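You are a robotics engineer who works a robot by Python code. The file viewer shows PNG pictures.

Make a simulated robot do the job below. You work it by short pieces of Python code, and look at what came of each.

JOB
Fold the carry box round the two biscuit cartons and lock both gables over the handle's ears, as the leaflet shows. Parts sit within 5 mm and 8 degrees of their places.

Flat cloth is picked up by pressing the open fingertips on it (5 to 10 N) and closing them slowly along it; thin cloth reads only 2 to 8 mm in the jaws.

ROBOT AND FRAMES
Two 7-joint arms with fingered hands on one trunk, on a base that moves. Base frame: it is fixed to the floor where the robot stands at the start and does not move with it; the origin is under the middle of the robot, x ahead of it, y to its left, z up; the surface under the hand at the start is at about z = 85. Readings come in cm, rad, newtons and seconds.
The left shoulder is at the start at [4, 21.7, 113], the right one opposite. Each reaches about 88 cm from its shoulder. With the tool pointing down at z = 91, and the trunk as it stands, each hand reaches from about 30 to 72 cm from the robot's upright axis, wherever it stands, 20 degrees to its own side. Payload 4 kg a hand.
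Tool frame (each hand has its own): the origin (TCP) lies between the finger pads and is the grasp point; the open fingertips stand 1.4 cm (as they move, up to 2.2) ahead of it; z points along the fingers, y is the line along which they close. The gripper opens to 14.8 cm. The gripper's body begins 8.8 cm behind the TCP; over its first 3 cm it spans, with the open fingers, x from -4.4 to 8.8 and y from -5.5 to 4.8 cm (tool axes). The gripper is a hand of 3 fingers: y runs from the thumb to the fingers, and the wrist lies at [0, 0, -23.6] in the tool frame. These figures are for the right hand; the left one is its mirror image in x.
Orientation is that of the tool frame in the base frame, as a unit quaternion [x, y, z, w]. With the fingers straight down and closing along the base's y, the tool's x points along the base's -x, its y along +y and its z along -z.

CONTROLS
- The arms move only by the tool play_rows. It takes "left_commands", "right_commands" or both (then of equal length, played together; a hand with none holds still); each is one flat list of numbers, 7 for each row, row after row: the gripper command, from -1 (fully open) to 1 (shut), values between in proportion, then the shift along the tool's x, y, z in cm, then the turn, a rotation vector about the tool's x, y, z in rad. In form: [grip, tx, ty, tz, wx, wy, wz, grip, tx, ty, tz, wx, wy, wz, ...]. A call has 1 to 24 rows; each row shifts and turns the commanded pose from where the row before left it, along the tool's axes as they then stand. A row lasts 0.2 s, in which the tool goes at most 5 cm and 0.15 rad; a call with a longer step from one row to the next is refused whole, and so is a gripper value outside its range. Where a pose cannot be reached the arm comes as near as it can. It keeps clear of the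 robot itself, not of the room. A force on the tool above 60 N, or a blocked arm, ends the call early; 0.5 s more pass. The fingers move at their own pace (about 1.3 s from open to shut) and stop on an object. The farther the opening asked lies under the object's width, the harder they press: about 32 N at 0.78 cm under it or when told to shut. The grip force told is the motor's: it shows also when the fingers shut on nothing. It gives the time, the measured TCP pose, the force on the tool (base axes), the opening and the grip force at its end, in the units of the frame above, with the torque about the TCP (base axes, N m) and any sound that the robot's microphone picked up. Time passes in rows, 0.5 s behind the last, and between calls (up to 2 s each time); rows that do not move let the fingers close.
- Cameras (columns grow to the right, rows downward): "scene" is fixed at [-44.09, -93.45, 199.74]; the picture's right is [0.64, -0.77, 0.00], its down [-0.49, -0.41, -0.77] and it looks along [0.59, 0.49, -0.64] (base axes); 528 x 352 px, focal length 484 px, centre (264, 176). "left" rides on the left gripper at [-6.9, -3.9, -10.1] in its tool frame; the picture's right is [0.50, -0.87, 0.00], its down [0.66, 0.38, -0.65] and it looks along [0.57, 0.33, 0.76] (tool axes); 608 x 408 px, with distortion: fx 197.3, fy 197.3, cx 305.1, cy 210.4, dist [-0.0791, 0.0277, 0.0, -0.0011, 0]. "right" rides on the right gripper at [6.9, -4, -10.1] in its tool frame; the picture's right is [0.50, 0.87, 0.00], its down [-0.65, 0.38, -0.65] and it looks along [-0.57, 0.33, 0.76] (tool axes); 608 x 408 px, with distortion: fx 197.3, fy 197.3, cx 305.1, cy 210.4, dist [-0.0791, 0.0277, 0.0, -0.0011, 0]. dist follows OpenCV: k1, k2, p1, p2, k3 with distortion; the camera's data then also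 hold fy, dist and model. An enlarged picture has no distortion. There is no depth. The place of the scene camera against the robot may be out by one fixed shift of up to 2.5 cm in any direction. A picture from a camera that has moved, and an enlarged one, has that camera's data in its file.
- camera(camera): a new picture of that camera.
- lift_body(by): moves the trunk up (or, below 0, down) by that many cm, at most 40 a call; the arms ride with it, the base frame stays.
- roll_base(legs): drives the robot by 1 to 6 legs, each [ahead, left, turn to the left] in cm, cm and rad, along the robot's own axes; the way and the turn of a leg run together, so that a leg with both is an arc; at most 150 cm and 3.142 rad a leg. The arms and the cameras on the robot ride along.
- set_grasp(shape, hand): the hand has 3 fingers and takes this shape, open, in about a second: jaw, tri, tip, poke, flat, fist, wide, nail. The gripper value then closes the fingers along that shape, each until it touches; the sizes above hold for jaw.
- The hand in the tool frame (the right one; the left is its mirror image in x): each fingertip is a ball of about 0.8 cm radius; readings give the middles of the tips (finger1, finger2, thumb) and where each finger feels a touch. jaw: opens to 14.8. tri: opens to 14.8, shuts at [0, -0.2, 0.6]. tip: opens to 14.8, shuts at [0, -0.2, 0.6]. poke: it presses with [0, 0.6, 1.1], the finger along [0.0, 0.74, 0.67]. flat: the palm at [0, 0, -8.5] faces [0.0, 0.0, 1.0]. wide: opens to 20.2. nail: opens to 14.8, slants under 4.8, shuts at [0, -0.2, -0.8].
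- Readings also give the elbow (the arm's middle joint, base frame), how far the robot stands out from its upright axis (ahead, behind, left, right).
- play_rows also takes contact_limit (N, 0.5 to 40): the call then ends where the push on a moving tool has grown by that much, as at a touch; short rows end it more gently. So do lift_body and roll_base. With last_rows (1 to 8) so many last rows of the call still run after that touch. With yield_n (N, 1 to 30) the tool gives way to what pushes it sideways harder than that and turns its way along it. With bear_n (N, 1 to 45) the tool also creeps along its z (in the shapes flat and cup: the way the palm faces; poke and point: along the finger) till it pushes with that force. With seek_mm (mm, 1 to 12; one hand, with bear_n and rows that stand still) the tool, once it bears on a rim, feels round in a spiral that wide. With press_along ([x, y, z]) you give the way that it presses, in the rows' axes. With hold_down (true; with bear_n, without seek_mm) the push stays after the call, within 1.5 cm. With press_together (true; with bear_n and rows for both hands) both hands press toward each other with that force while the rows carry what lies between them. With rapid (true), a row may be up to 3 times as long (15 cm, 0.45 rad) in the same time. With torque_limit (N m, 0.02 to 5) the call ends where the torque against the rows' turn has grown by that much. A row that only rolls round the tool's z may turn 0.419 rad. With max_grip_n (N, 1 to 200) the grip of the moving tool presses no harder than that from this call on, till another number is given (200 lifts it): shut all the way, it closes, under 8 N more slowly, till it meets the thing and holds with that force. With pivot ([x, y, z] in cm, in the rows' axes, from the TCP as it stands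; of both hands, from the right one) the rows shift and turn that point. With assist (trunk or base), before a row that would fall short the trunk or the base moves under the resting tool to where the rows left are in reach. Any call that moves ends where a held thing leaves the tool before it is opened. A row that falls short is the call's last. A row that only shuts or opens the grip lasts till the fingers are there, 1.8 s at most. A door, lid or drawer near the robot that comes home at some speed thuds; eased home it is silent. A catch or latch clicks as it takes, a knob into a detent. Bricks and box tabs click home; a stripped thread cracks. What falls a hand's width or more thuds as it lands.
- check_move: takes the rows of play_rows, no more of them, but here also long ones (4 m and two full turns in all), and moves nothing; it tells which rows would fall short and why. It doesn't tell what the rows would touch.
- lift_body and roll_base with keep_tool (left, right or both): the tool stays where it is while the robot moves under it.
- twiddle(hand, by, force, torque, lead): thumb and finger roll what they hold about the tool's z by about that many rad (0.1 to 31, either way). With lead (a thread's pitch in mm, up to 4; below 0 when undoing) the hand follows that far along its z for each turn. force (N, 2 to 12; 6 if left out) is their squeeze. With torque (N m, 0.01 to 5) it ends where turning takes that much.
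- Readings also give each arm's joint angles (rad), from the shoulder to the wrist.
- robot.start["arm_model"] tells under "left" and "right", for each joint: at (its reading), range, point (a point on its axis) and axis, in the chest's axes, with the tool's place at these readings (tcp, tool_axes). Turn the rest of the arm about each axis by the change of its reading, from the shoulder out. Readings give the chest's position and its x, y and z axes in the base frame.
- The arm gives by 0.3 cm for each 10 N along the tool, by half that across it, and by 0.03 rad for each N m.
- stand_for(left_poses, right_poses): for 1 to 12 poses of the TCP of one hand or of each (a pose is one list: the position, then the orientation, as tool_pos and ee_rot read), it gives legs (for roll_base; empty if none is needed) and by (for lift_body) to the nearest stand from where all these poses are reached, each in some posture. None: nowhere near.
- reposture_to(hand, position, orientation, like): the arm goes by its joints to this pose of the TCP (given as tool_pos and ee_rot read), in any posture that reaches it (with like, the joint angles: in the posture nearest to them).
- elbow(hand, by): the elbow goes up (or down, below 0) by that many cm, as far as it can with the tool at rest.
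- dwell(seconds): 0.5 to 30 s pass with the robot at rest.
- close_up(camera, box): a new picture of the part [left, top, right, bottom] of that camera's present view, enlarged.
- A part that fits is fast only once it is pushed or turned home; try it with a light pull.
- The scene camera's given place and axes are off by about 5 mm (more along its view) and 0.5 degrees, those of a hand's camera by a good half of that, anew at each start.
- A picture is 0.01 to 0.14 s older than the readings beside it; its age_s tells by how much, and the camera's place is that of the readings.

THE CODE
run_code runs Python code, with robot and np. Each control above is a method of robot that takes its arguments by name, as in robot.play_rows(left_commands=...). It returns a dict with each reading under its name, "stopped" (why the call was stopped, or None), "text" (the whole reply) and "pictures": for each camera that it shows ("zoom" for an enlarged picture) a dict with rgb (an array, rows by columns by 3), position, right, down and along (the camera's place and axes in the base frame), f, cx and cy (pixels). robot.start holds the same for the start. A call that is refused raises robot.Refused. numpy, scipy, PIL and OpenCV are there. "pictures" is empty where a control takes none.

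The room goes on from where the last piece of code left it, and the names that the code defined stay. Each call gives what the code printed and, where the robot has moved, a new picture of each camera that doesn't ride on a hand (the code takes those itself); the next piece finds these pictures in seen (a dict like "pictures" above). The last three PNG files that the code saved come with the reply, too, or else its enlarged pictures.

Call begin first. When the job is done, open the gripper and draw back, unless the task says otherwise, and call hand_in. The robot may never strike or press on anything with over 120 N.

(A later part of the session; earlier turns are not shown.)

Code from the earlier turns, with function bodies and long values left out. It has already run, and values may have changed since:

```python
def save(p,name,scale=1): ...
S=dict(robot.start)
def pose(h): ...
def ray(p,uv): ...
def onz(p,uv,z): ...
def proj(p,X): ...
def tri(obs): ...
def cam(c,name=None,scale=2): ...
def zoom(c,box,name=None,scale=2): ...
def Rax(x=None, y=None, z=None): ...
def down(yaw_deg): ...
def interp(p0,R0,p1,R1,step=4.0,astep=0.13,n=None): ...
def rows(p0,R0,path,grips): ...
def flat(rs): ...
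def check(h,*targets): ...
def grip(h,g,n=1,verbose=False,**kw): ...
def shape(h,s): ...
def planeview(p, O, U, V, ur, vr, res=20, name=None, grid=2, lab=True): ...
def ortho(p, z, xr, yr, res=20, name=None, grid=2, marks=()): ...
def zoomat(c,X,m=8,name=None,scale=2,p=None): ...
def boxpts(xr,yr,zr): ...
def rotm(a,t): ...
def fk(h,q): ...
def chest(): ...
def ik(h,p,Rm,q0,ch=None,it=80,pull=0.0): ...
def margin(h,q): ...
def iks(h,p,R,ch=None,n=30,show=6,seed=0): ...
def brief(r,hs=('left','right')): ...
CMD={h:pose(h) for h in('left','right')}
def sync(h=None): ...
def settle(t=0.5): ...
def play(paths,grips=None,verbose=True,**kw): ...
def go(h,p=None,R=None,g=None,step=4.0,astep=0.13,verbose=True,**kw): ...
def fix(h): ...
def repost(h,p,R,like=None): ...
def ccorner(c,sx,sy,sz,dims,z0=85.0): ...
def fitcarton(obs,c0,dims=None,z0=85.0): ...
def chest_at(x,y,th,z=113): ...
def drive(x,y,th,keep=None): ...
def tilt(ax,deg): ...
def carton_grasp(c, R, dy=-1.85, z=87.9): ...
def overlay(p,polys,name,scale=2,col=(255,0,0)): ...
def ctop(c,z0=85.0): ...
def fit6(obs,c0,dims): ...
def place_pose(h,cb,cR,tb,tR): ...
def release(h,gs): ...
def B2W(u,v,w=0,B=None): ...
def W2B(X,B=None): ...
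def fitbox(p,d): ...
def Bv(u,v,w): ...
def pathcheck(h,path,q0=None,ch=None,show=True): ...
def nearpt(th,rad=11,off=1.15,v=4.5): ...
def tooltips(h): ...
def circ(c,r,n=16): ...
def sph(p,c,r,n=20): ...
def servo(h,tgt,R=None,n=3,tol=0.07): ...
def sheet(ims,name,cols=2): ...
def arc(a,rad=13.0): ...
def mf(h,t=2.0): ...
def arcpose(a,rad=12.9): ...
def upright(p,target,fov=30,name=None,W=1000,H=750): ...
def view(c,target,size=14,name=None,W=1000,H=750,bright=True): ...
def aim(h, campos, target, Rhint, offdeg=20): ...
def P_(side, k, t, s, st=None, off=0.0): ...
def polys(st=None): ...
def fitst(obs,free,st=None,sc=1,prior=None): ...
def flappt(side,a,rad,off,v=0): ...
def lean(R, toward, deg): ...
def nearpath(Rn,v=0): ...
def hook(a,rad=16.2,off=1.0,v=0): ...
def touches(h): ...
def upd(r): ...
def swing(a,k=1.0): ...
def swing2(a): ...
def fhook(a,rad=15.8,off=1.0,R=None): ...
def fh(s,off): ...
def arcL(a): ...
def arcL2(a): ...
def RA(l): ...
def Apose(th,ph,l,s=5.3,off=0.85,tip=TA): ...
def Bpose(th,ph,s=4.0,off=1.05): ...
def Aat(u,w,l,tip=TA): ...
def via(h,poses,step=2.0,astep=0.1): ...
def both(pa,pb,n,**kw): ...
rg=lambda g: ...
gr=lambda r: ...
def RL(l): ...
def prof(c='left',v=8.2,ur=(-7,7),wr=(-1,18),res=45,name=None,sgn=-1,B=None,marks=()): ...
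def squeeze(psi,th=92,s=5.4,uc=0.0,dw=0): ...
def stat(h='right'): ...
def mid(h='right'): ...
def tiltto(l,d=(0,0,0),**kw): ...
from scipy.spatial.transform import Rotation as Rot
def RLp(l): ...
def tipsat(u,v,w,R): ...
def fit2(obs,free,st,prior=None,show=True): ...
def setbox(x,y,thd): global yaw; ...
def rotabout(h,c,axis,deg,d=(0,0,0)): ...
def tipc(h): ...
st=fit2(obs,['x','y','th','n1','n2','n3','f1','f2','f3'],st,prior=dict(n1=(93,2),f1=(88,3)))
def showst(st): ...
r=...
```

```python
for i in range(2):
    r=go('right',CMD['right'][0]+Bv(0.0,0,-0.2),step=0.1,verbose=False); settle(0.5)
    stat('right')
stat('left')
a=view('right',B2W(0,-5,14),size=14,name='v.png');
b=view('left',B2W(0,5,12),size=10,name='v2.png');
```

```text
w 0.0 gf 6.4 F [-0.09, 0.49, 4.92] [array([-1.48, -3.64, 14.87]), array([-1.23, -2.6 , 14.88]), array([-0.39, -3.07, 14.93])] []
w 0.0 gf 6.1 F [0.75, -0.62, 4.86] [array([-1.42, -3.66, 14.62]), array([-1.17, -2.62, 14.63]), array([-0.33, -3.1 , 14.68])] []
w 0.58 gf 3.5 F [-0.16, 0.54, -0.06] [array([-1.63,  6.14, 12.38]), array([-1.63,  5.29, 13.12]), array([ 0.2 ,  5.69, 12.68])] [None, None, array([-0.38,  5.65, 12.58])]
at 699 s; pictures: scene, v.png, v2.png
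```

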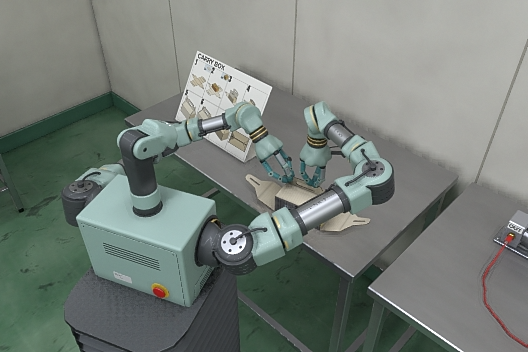

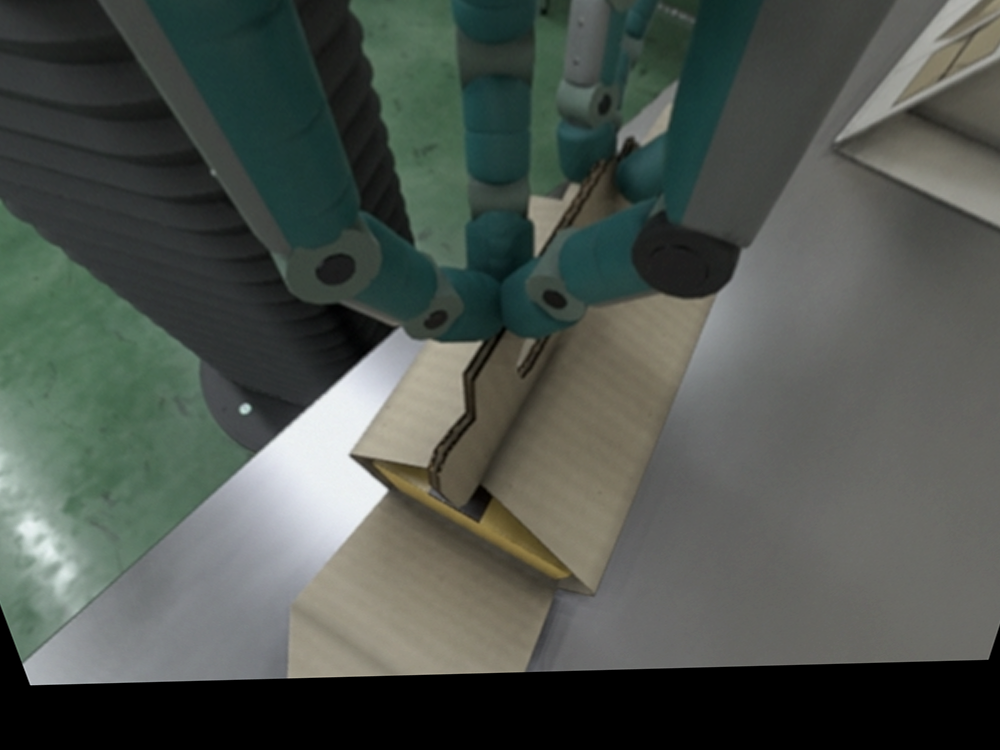

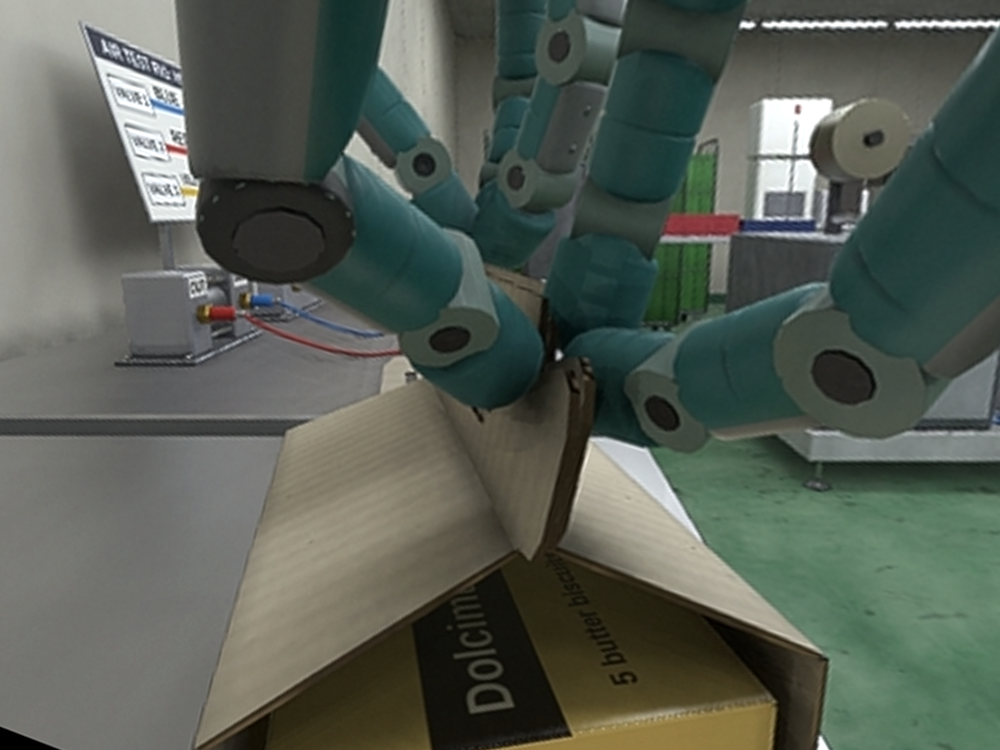

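```python
grip('left',1.0,3,max_grip_n=7); settle(0.5); stat('left')
go('right',CMD['right'][0]+Bv(0,0,1.5),step=0.3,verbose=False); settle(0.5); stat('left'); stat('right')
go('right',B2W(-0.6,-5.3,17.5),g=0.3,step=0.7,verbose=False); grip('right',0.3,2); settle(0.5); stat('right')
pv=view('right',B2W(0,-3,9),size=22,name='v.png');
b=view('left',B2W(0,5,12),size=10,name='v2.png');
```

```text
w 0.55 gf 3.0 F [0.49, 0.31, 0.21] [array([-1.67,  6.08, 12.25]), array([-1.61,  5.28, 13.12]), array([ 0.11,  5.74, 12.73])] [None, None, array([-0.57,  5.64, 12.64])]
w 0.54 gf 7.4 F [0.36, -0.46, 2.29] [array([-1.41,  5.93, 12.24]), array([-1.46,  5.1 , 12.92]), array([ 0.14,  5.53, 12.57])] [None, None, array([-0.38,  5.47, 12.5 ])]
w 0.0 gf 6.1 F [-0.1, -0.22, -0.36] [array([-1.59, -3.54, 15.85]), array([-1.52, -2.59, 15.84]), array([-0.5 , -2.98, 15.91])] []
w 5.19 gf 0.1 F [0.04, -0.2, -0.01] [array([-2.4 , -8.41, 17.01]), array([-2.43, -2.58, 17.09]), array([ 2.67, -5.59, 17.06])] []
at 704 s; pictures: scene, v.png, v2.png
```

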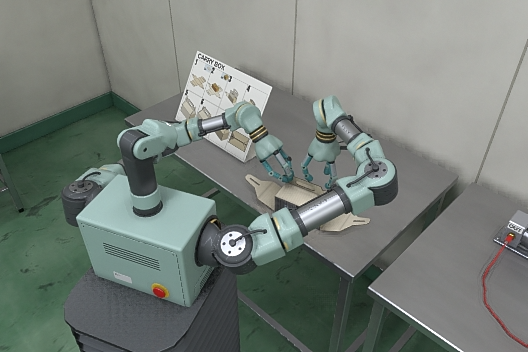

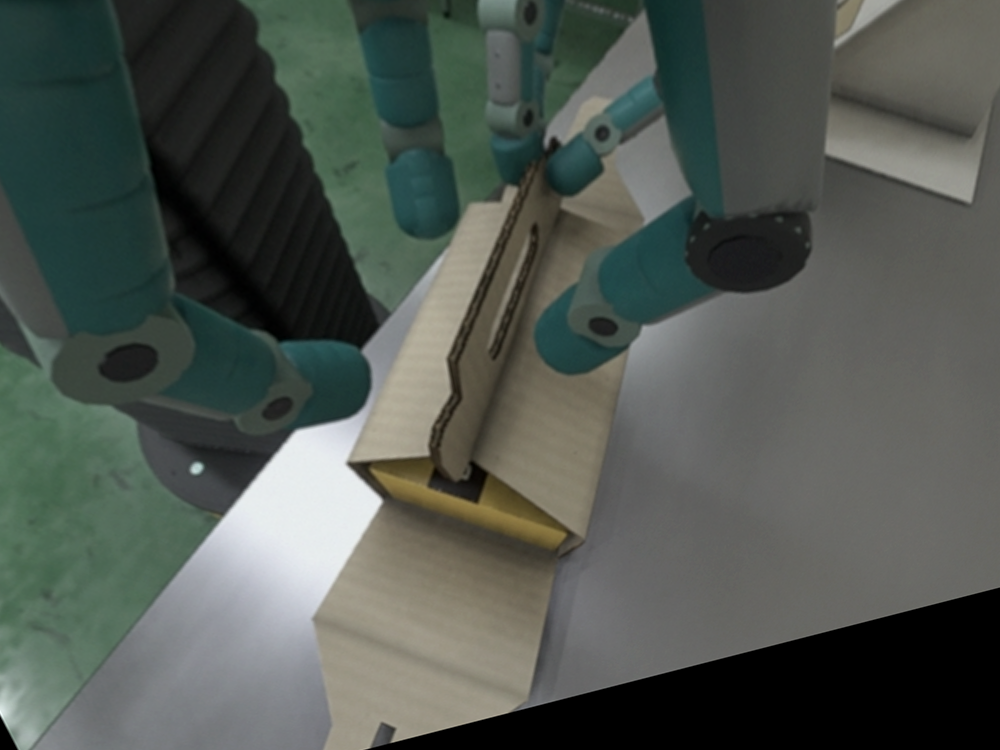

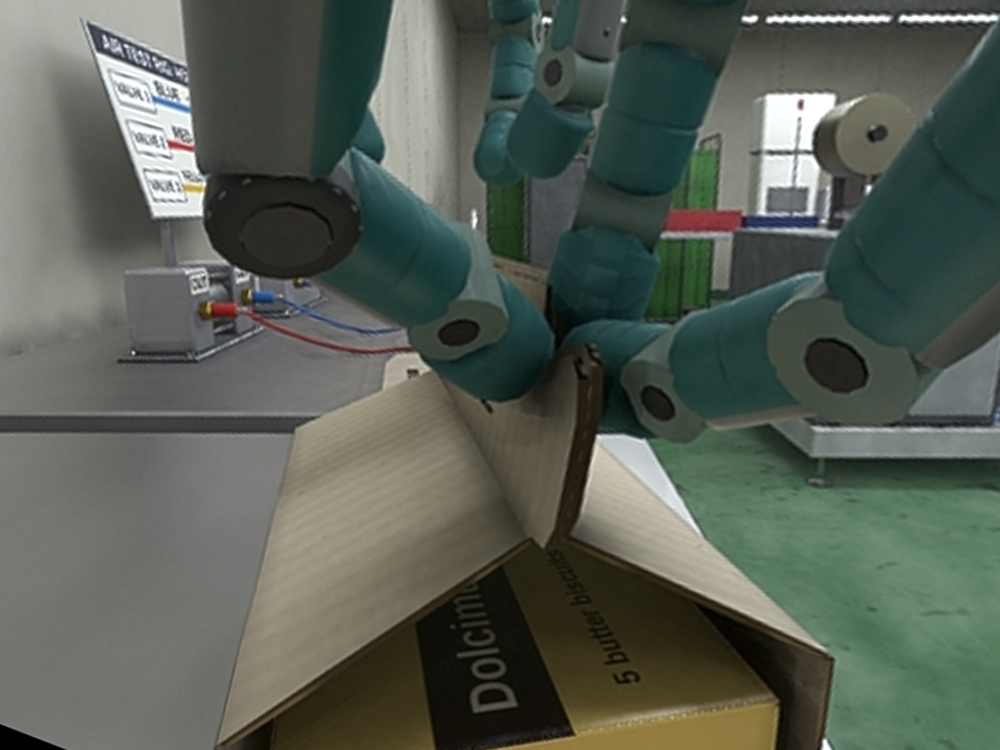

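```python
obs=[(pv,('n',2,-8.4,0),(348,462)),(pv,('f',2,-8.4,0),(585,541)),(pv,('f',3,-7.2,0),(471,460)),(pv,('r',2,-5.22,0),(314,620)),(pv,('r',2,5.22,0),(527,701)),
(pv,('n',3,-5.45,4.53),(449,359)),(pv,('f',3,-5.45,4.53),(455,362)),(pv,('n',3,-6.03,3.1),(452,391)),(pv,('f',3,-6.03,3.1),(458,396)),(pv,('n',2,8.4,0),(468,202)),(pv,('l',2,5.22,0),(644,217)),(pv,('r',1,5.22,0),(558,556)),(pv,('r',1,-5.22,0),(384,501))]
st.update(n2=65,n3=-65,n1=87)
st=fit2(obs,['x','y','th','n1','n2','n3','f1','f2','f3','r1'],st,prior=dict(n1=(88,3),f1=(88,3),r1=(28,2)))
showst(st); setbox(st['x'],st['y'],np.degrees(st['th']))
overlay(pv,polys(st),'o.png',scale=1)
m=(W2B(P_('n',3,-5.3,1.9,st))+W2B(P_('f',3,-5.3,1.9,st)))/2; print(m)
```

```text
{'x': 53.34, 'y': -28.98, 'th': np.float64(8.19), 'n1': 88.95, 'n2': 67.44, 'n3': -80.07, 'f1': 85.88, 'f2': 72.8, 'f3': -58.19, 'r1': 24.99} rms 1.91 [-2. -0.  4. -2. -3. -3. -3.  0.  2.  1. -2. -2. -1. -0.  3.  1.  1.  0.  1.  0.  1. -2.  0.  4. -3.  1.  0. -1. -2.]
n wall top [-5.35  6.95] crease [0.15 9.35] top [-0.92 13.75]
f wall top [5.72 6.93] crease [0.13 9.11] top [-0.69 13.57]
[-0.26 -5.3  11.09]
at 704 s; pictures: o.png
```

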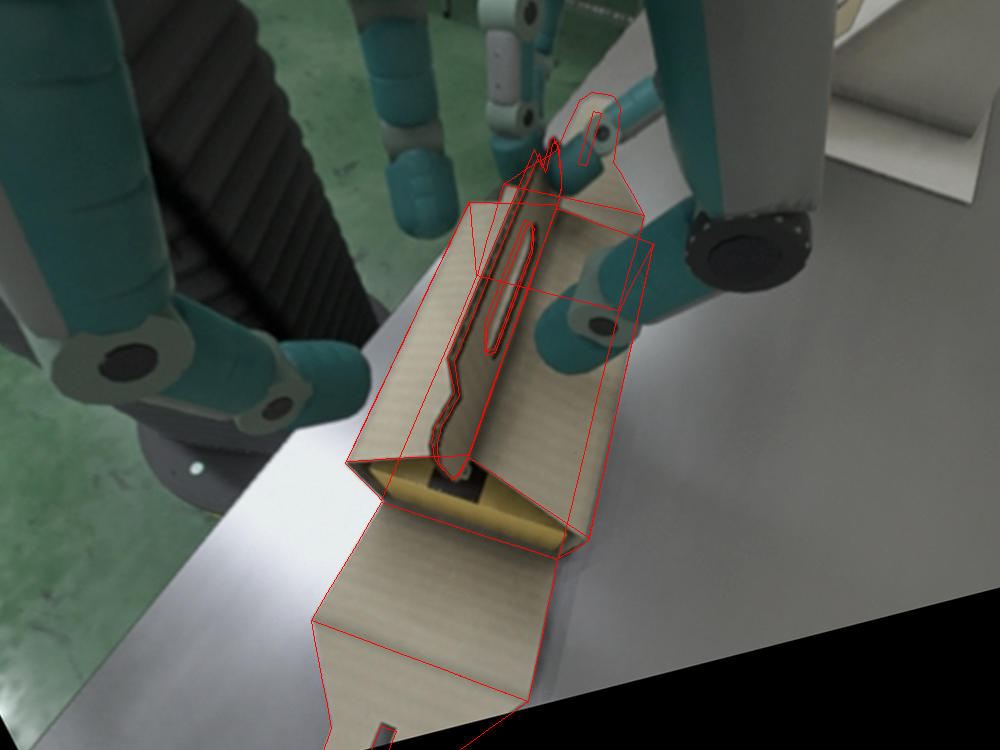

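```python
go('right',B2W(-0.65,-5.2,16.5),RA(0),step=0.5,verbose=False)
r=go('right',B2W(-0.65,-5.2,11.9),step=0.45,contact_limit=2,verbose=False); print(r['stopped'])
servo('right',B2W(-0.62,-5.2,11.9)); stat('right')
grip('right',0.6,2); stat('right')
view('right',B2W(0,-5,11),size=12,name='v0.png');
grip('right',1.0,3,max_grip_n=12); settle(0.5); stat('right'); stat('left')
pv=view('right',B2W(0,-5,11),size=12,name='v.png');
b=view('left',B2W(0,5,12),size=10,name='v2.png');
```

```text
None
servo right err [ 0.07  0.03 -0.26] 2
w 5.19 gf 0.0 F [-0.06, -0.26, 0.03] [array([-2.36, -8.08, 11.51]), array([-2.4 , -2.25, 11.56]), array([ 2.71, -5.25, 11.55])] []
w 2.91 gf 0.0 F [-0.04, 0.16, -0.01] [array([-1.83, -7.09, 11.58]), array([-1.85, -3.33, 11.54]), array([ 1.57, -5.32, 11.71])] []
w 0.41 gf 11.5 F [0.75, 0.01, 0.19] [array([-0.95, -5.88, 11.74]), array([-0.98, -4.75, 11.54]), array([ 0.52, -5.26, 11.49])] [None, None, array([ 0.01, -5.2 , 11.55])]
w 0.51 gf 6.9 F [-0.91, 0.04, 3.45] [array([-1.09,  5.75, 12.27]), array([-1.15,  4.92, 12.96]), array([ 0.46,  5.33, 12.6 ])] [None, None, array([-0.05,  5.34, 12.48])]
at 716 s; pictures: scene, v0.png, v.png, v2.png
```

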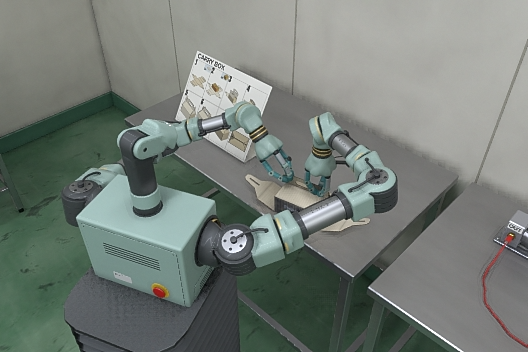

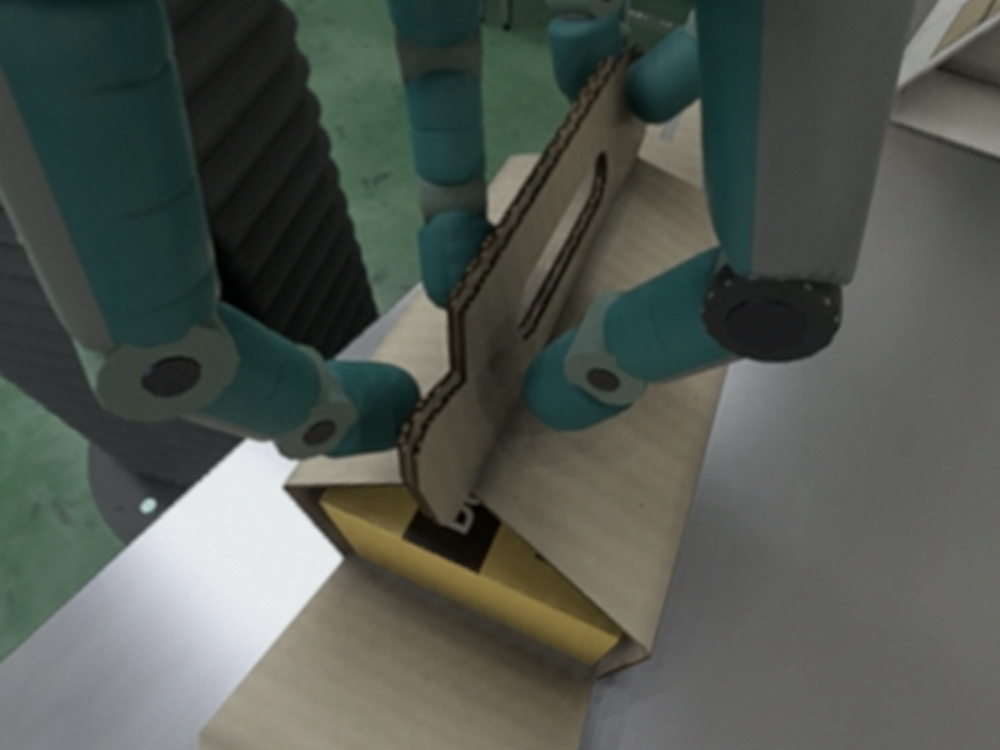

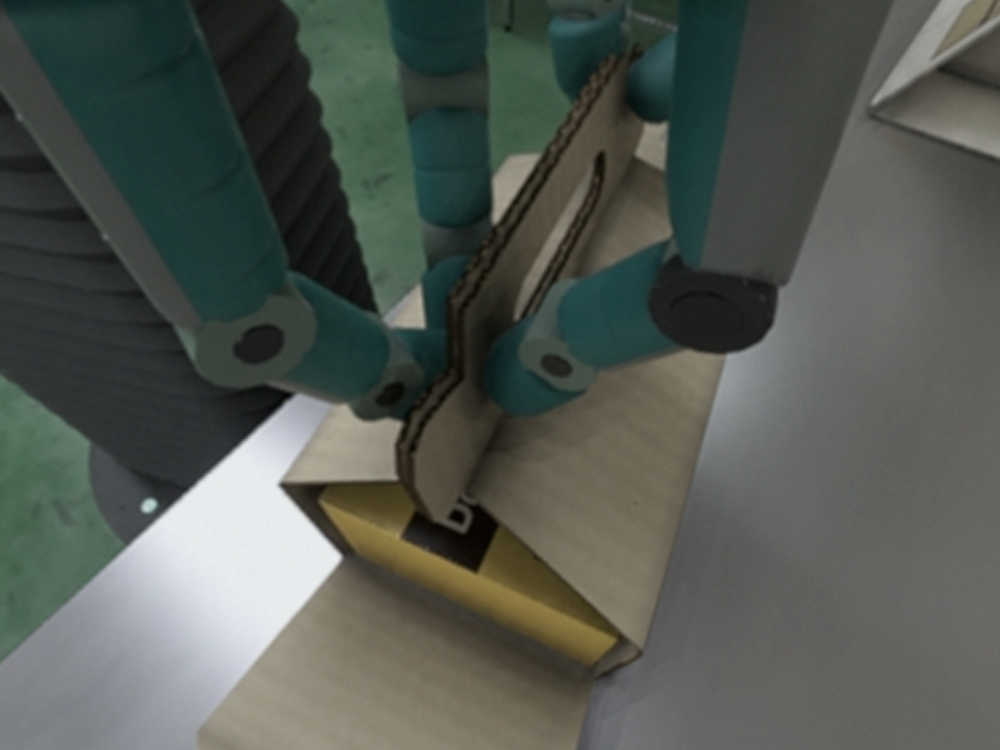

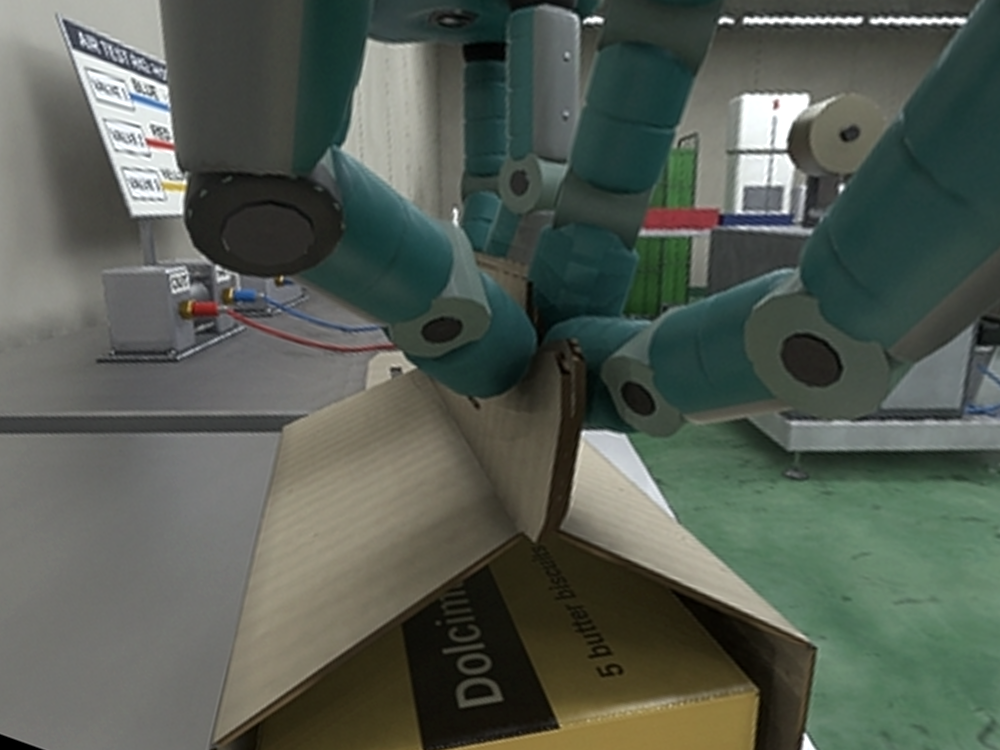

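```python
grip('right',1.0,3,max_grip_n=20); settle(0.5); stat('right')
grip('left',0.5,3); settle(0.5); stat('left'); stat('right')
p,R=CMD['left']; z=R.apply([0,0,1])
if S['left_grip_width']>2.5:
    r=go('left',p-7*z,step=0.7,contact_limit=2.5,verbose=False); print(r['stopped'])
    go('left',B2W(0,21,16),RL(35),g=-1,step=2.0,verbose=False)
    go('left',B2W(0,21,14.5),RL(35),verbose=False)
settle(0.5); stat('left'); stat('right')
prof(name='p.png',v=7.5);
pl=view('left',B2W(0,10,7),size=26,name='v.png')
```

```text
w 0.45 gf 20.5 F [0.65, 0.52, -0.2] [array([-0.96, -5.88, 11.71]), array([-0.93, -4.7 , 11.64]), array([ 0.33, -5.18, 11.59])] [None, None, array([-0.09, -5.19, 11.52])]
w 3.69 gf 0.1 F [-0.22, 0.01, 0.36] [array([-2.6 ,  6.97, 11.21]), array([-2.23,  3.71, 14.45]), array([ 1.5 ,  5.31, 12.48])] []
w 0.46 gf 19.7 F [0.45, -0.35, 1.91] [array([-0.95, -5.8 , 11.74]), array([-0.92, -4.62, 11.67]), array([ 0.34, -5.1 , 11.62])] [None, None, array([-0.05, -5.12, 11.56])]
None
w 14.78 gf 0.1 F [-0.35, 0.28, 0.17] [array([-7.41, 24.07, 11.66]), array([-0.23, 14.12, 18.57]), array([ 6.75, 24.15, 11.56])] []
w 0.46 gf 20.2 F [-0.15, -0.26, 2.17] [array([-0.96, -5.8 , 11.74]), array([-0.93, -4.62, 11.67]), array([ 0.33, -5.1 , 11.62])] [None, None, array([-0.01, -5.14, 11.55])]
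at 726 s; pictures: scene, p.png, v.png
```

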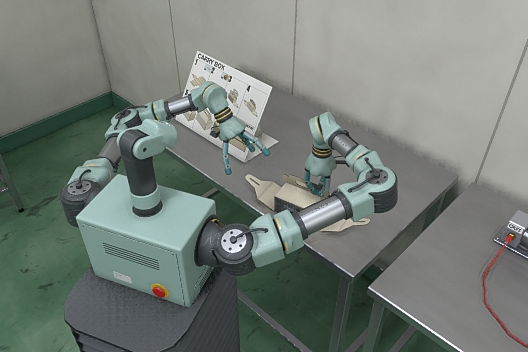

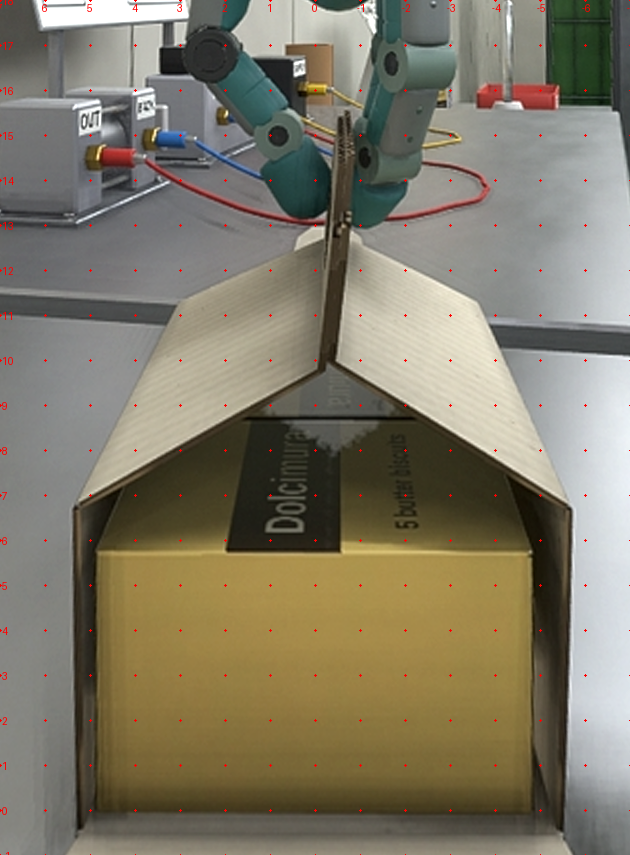

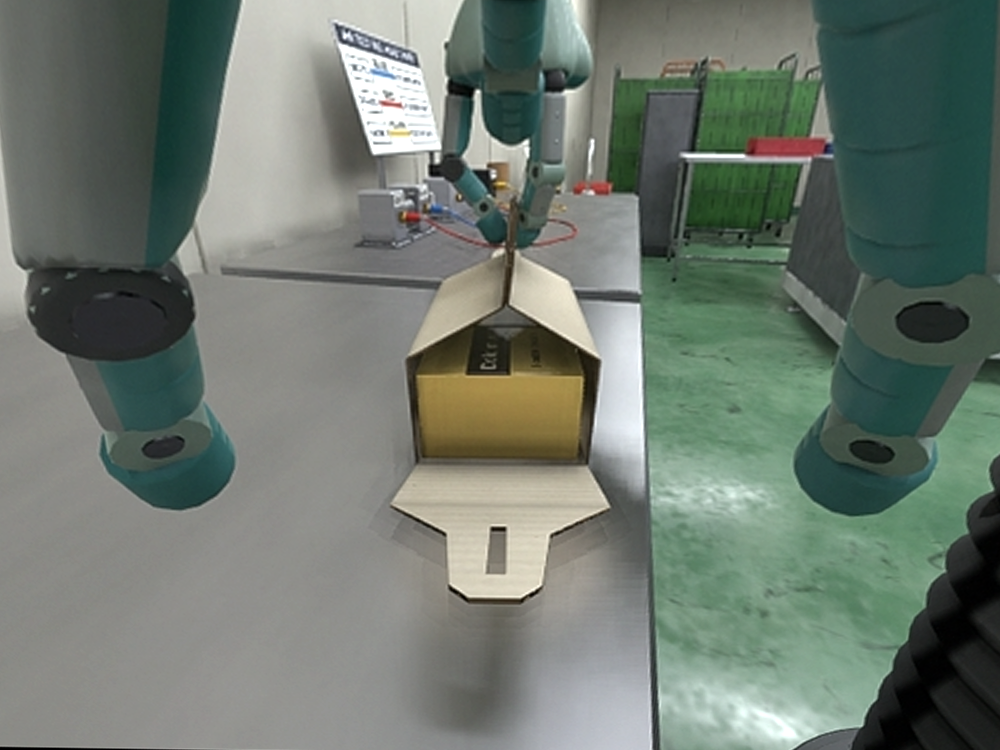

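```python
print(W2B(P_('l',1,5.22,0,st)))
obs=[(pl,('l',1,5.22,0),(416,463)),(pl,('l',1,-5.22,0),(590,465)),(pl,('f',2,8.45,0),(408,359)),(pl,('n',2,8.45,0),(600,359)),(pl,('l',2,5.22,0),(390,505)),(pl,('l',2,-5.22,0),(611,508)),
(pl,('l',2,0,2.72),(499,527)),(pl,('l',2,0,6.9),(495,574)),(pl,('l',2,0,8.4),(495,601)),(pl,('f',3,7.2,0),(505,308)),(pl,('n',3,7.2,0),(508,308)),(pl,('f',2,-8.45,0),(443,282)),(pl,('n',2,-8.45,0),(571,284)),(pl,('f',3,5.45,4.53),(512.5,198)),(pl,('n',3,5.45,4.53),(515.5,198))]
sl=fit2(obs,['x','y','th','n1','n2','n3','f1','f2','f3','l1','l2'],st)
showst(sl)
overlay(pl,polys(sl),'o.png',scale=1)
BL=[sl['x'],sl['y'],sl['th']]
prof(name='p.png',v=7.8,ur=(-6.5,6.5),wr=(5,16),res=80,B=BL);
```

```text
[ 5.22  8.58 -0.05]
{'x': 53.19, 'y': -29.31, 'th': np.float64(7.7), 'n1': 88.55, 'n2': 58.74, 'n3': -60.46, 'f1': 90.68, 'f2': 57.16, 'f3': -51.99, 'l1': 20.95, 'l2': 0.1} rms 3.97 [  1.   3.  -2.   3.   2.   2.   0.   3.   0.  -1.   0.  -1.  -0.   1.   1.   2.  -0.  -2.  -3.  -9.   1. -10.   3.  -1.  -2.  -3.  -1.  11.  -1.
  10.]
n wall top [-5.4   6.95] crease [-0.35 10.19] top [-0.6  14.71]
f wall top [5.14 6.95] crease [ 0.06 10.14] top [-0.4  14.65]
at 726 s; pictures: o.png, p.png
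```

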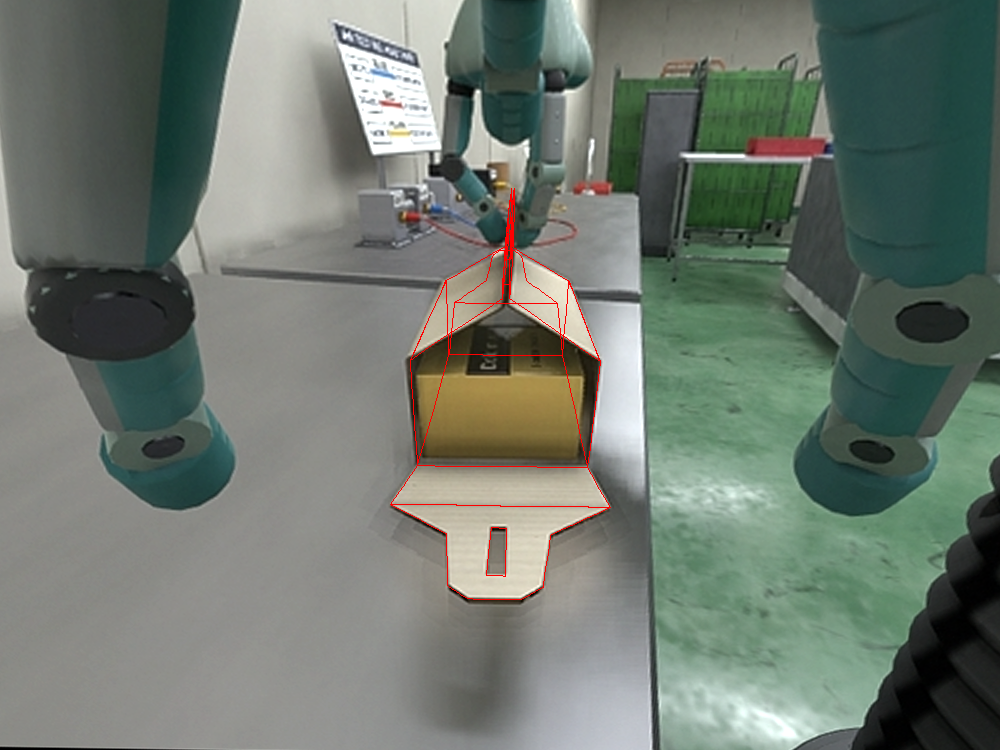

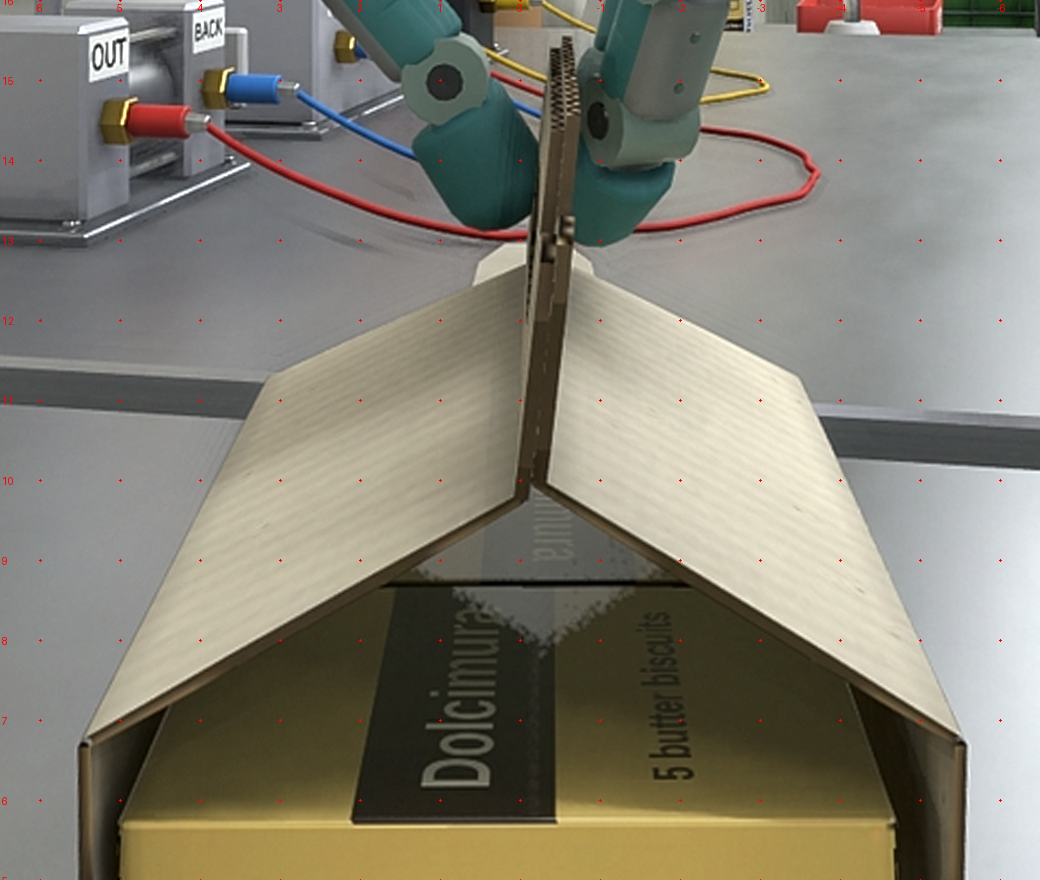

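```python
def radj(du=0,dw=0,deg=0,dv=0):
    c=tipc('right')
    p,R=rotabout('right',c,Bv(0,1,0),deg,Bv(du,dv,dw))
    r=go('right',p,R,step=0.15,astep=0.02,verbose=False); settle(0.6); stat('right')
radj(0.3,0,5)
prof(name='p.png',v=7.8,ur=(-6.5,6.5),wr=(-1,16),res=60,B=BL);
```

```text
w 0.48 gf 20.1 F [0.45, -1.0, 2.56] [array([-0.63, -5.8 , 11.96]), array([-0.6 , -4.62, 11.88]), array([ 0.65, -5.1 , 11.72])] [None, None, array([ 0.23, -5.15, 11.66])]
at 728 s; pictures: scene, p.png
```

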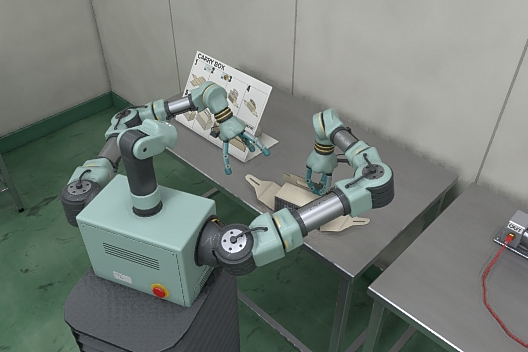

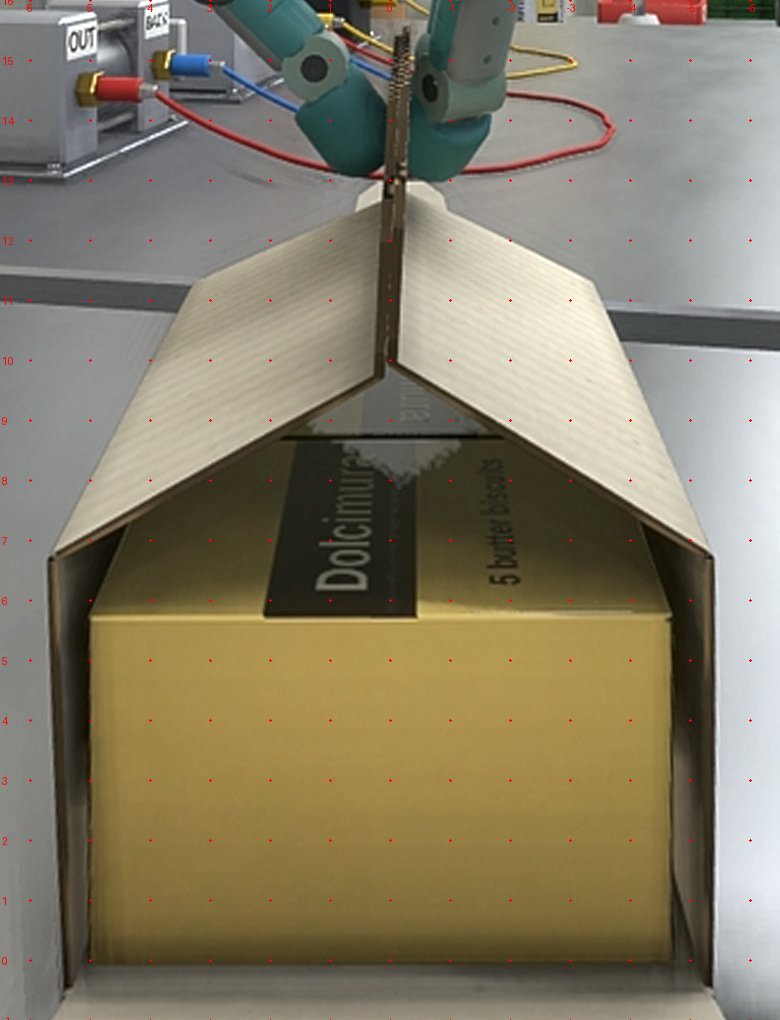

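```python
def L2W(u,v,w): return B2W(u,v,w,BL)
def thumbpose(X,R,t=(0,-8.25,0.6)): return (X-R.apply(t),R)
def arcpt(a,d=14.6,off=1.0,sg=1,u=0):
    a=np.radians(a); return (u,sg*(8.58+d*np.cos(a)+off*np.sin(a)),d*np.sin(a)-off*np.cos(a))
R=RL(55)
ps=[thumbpose(L2W(0,27,9),R),thumbpose(L2W(0,26.5,3.7),R),thumbpose(L2W(*arcpt(21,off=1.3)),R)]+[thumbpose(L2W(*arcpt(a)),R) for a in (40,60,83)]
print(check('left',*ps)['text'])
print([W2B(p,BL) for p,_ in ps])
```

```text
every row is in reach
left fingertips at the last pose, as now bent (base frame): [[37.7, -20.1, 99.7], [45.8, -26.0, 109.8], [51.8, -18.1, 99.7]]
every row is in reach
left fingertips at the last pose, as now bent (base frame): [[37.7, -20.1, 99.7], [45.8, -26.0, 109.8], [51.8, -18.1, 99.7]]
[array([-7.13, 25.06, 12.72]), array([-7.13, 24.56,  7.42]), array([-7.13, 20.74,  7.74]), array([-7.13, 18.47, 12.34]), array([-7.13, 14.81, 15.87]), array([-7.13,  9.42, 18.09])]
at 728 s; pictures: scene
```

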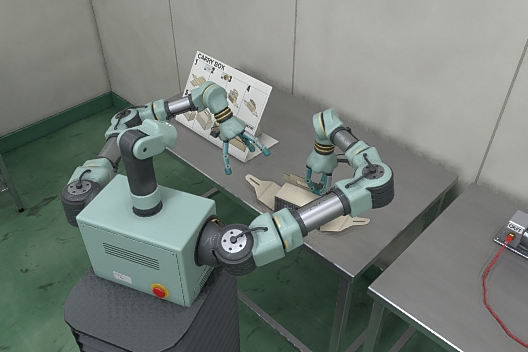

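```python
def tipsB(h,B):
    p=np.array(S[h+'_tool_pos']); R=Rot.from_quat(S[h+'_ee_rot'])
    return [W2B(p+R.apply(t),B).round(2) for t in S[h+'_fingertips']]
go('left',*ps[0],step=2.0,verbose=False)
r=go('left',*ps[1],step=1.0,contact_limit=3,verbose=False); print(r['stopped']); settle(0.5); print(tipsB('left',BL))
view('left',L2W(0,21,5),size=20,name='v0.png');
r=go('left',*ps[2],step=0.5,contact_limit=2,verbose=False); print(r['stopped']); settle(0.5); print(tipsB('left',BL)); stat('left')
view('left',L2W(0,19,6),size=22,name='v.png');
```

```text
None
[array([-14.45,  26.57,   3.68]), array([-7.21, 19.6 , 13.54]), array([-0.29, 26.75,  3.57])]
None
[array([-14.34,  22.72,   4.18]), array([-7.1 , 15.75, 14.04]), array([-0.18, 22.9 ,  4.07])]
w 14.78 gf 0.2 F [-0.19, 0.09, -0.04] [array([-14.34,  22.54,   4.18]), array([-7.16, 15.5 , 14.04]), array([-0.18, 22.59,  4.07])] []
at 735 s; pictures: scene, v0.png, v.png
```

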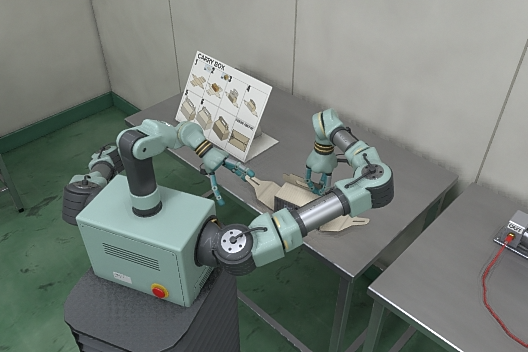

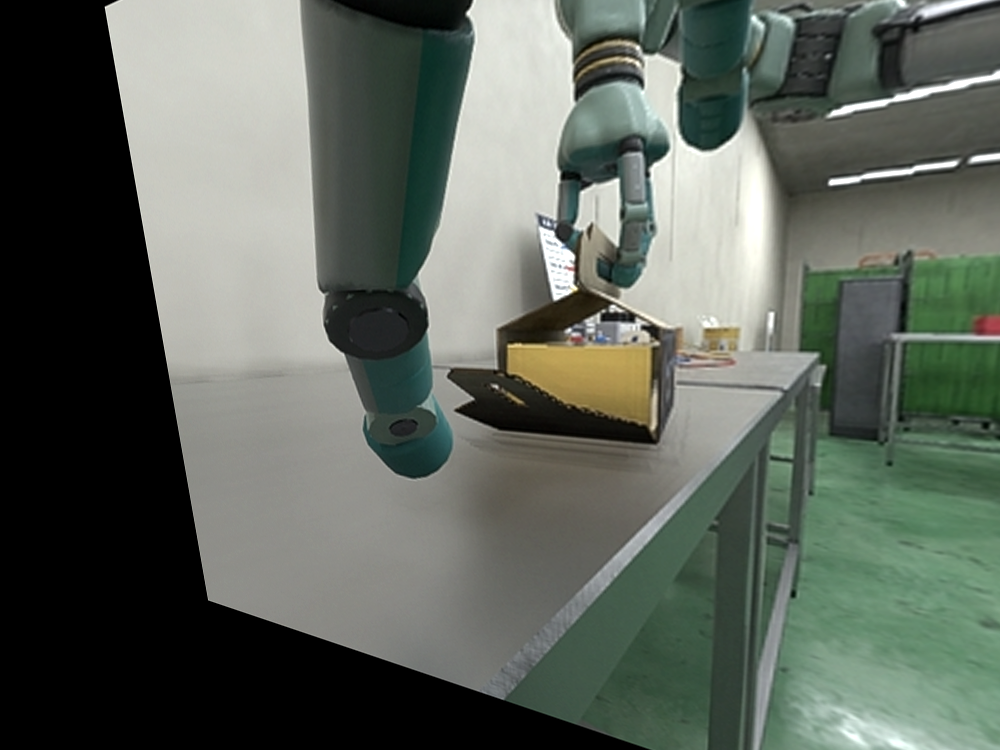

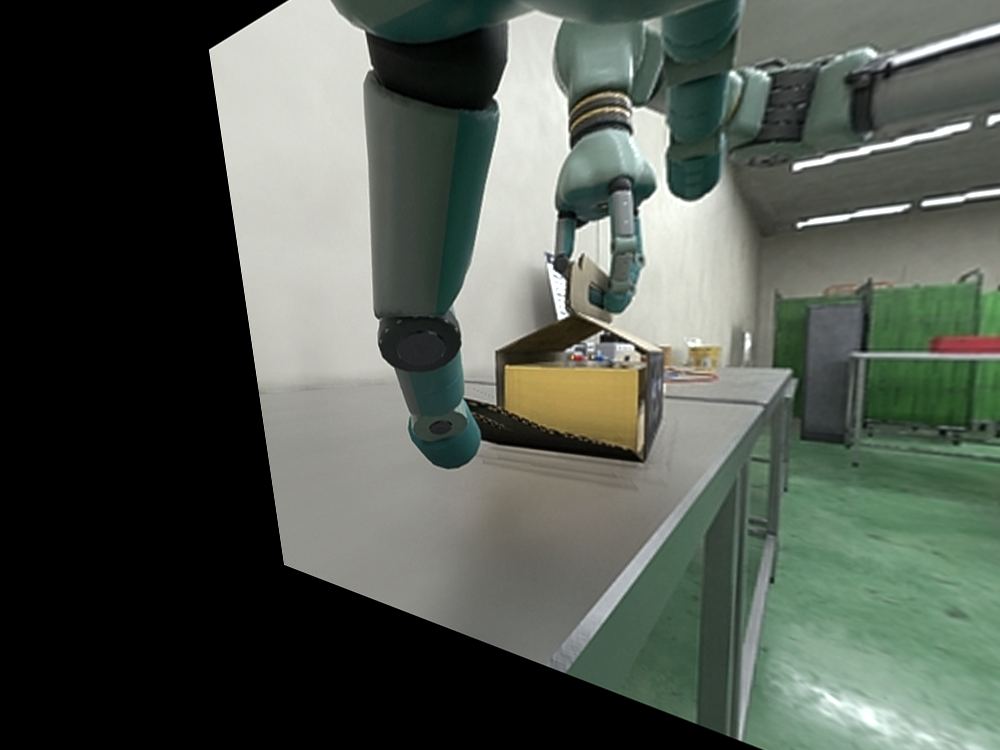

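```python
R=RL(55)
path=[thumbpose(L2W(*arcpt(a,d=14.4,off=1.1)),R) for a in np.arange(23,56,2.0)]
r=play({'left':path},verbose=False,contact_limit=4); print(r['stopped']); settle(0.5); stat('left'); stat('right')
view('left',L2W(0,12,9),size=24,name='v.png');
```

```text
None
w 14.78 gf 0.1 F [-0.11, 0.48, -0.31] [array([-14.31,  17.5 ,  11.07]), array([-7.13, 10.48, 20.95]), array([-0.14, 17.54, 10.96])] []
w 0.46 gf 20.0 F [0.25, 0.43, 2.43] [array([-0.55, -5.66, 11.75]), array([-0.52, -4.48, 11.67]), array([ 0.73, -4.96, 11.51])] [None, None, array([ 0.34, -5.03, 11.47])]
at 740 s; pictures: scene, v.png
```

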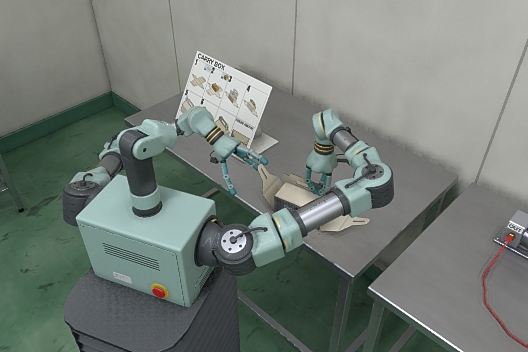

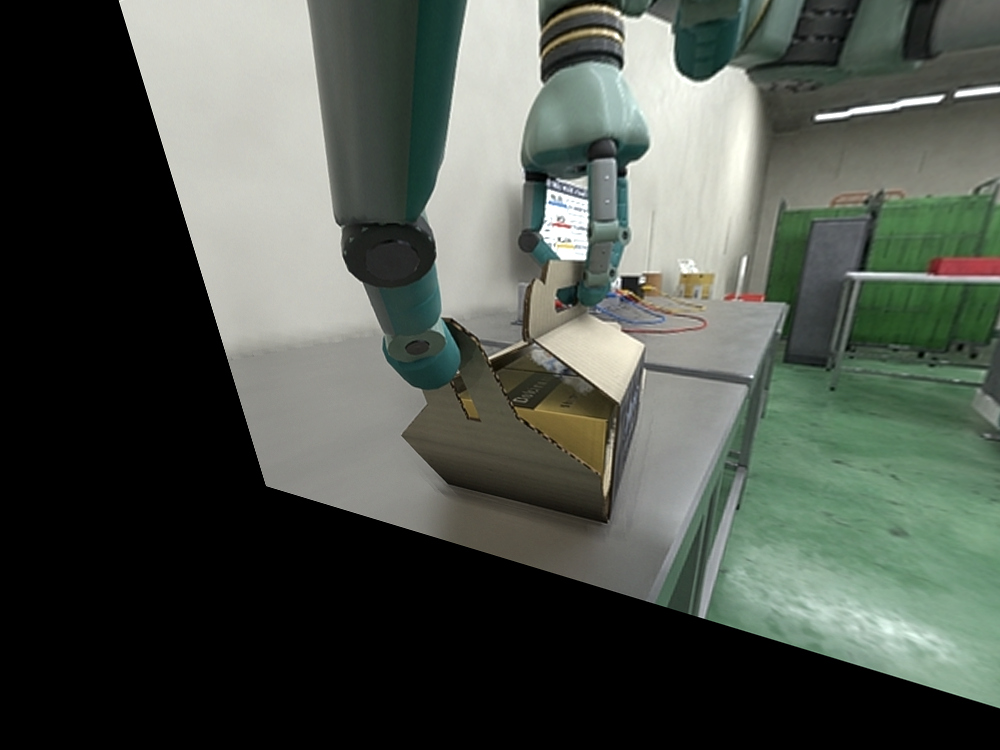

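```python
path=[thumbpose(L2W(*arcpt(a,d=14.4,off=1.1)),R) for a in np.arange(57,85,2.0)]
r=play({'left':path},verbose=False,contact_limit=4); print(r['stopped']); settle(0.5); stat('left'); stat('right')
view('left',L2W(0,9,9),size=22,name='v.png');
view('right',L2W(0,9,11),size=16,name='v2.png');
```

```text
None
w 14.78 gf 0.0 F [-0.13, 0.01, -0.14] [array([-14.37,  11.29,  14.24]), array([-7.18,  4.26, 24.09]), array([-0.21, 11.33, 14.1 ])] []
w 0.46 gf 19.9 F [-0.03, 0.38, 2.6] [array([-0.54, -5.68, 11.75]), array([-0.52, -4.5 , 11.67]), array([ 0.74, -4.98, 11.51])] [None, None, array([ 0.25, -5.07, 11.42])]
at 743 s; pictures: scene, v.png, v2.png
```

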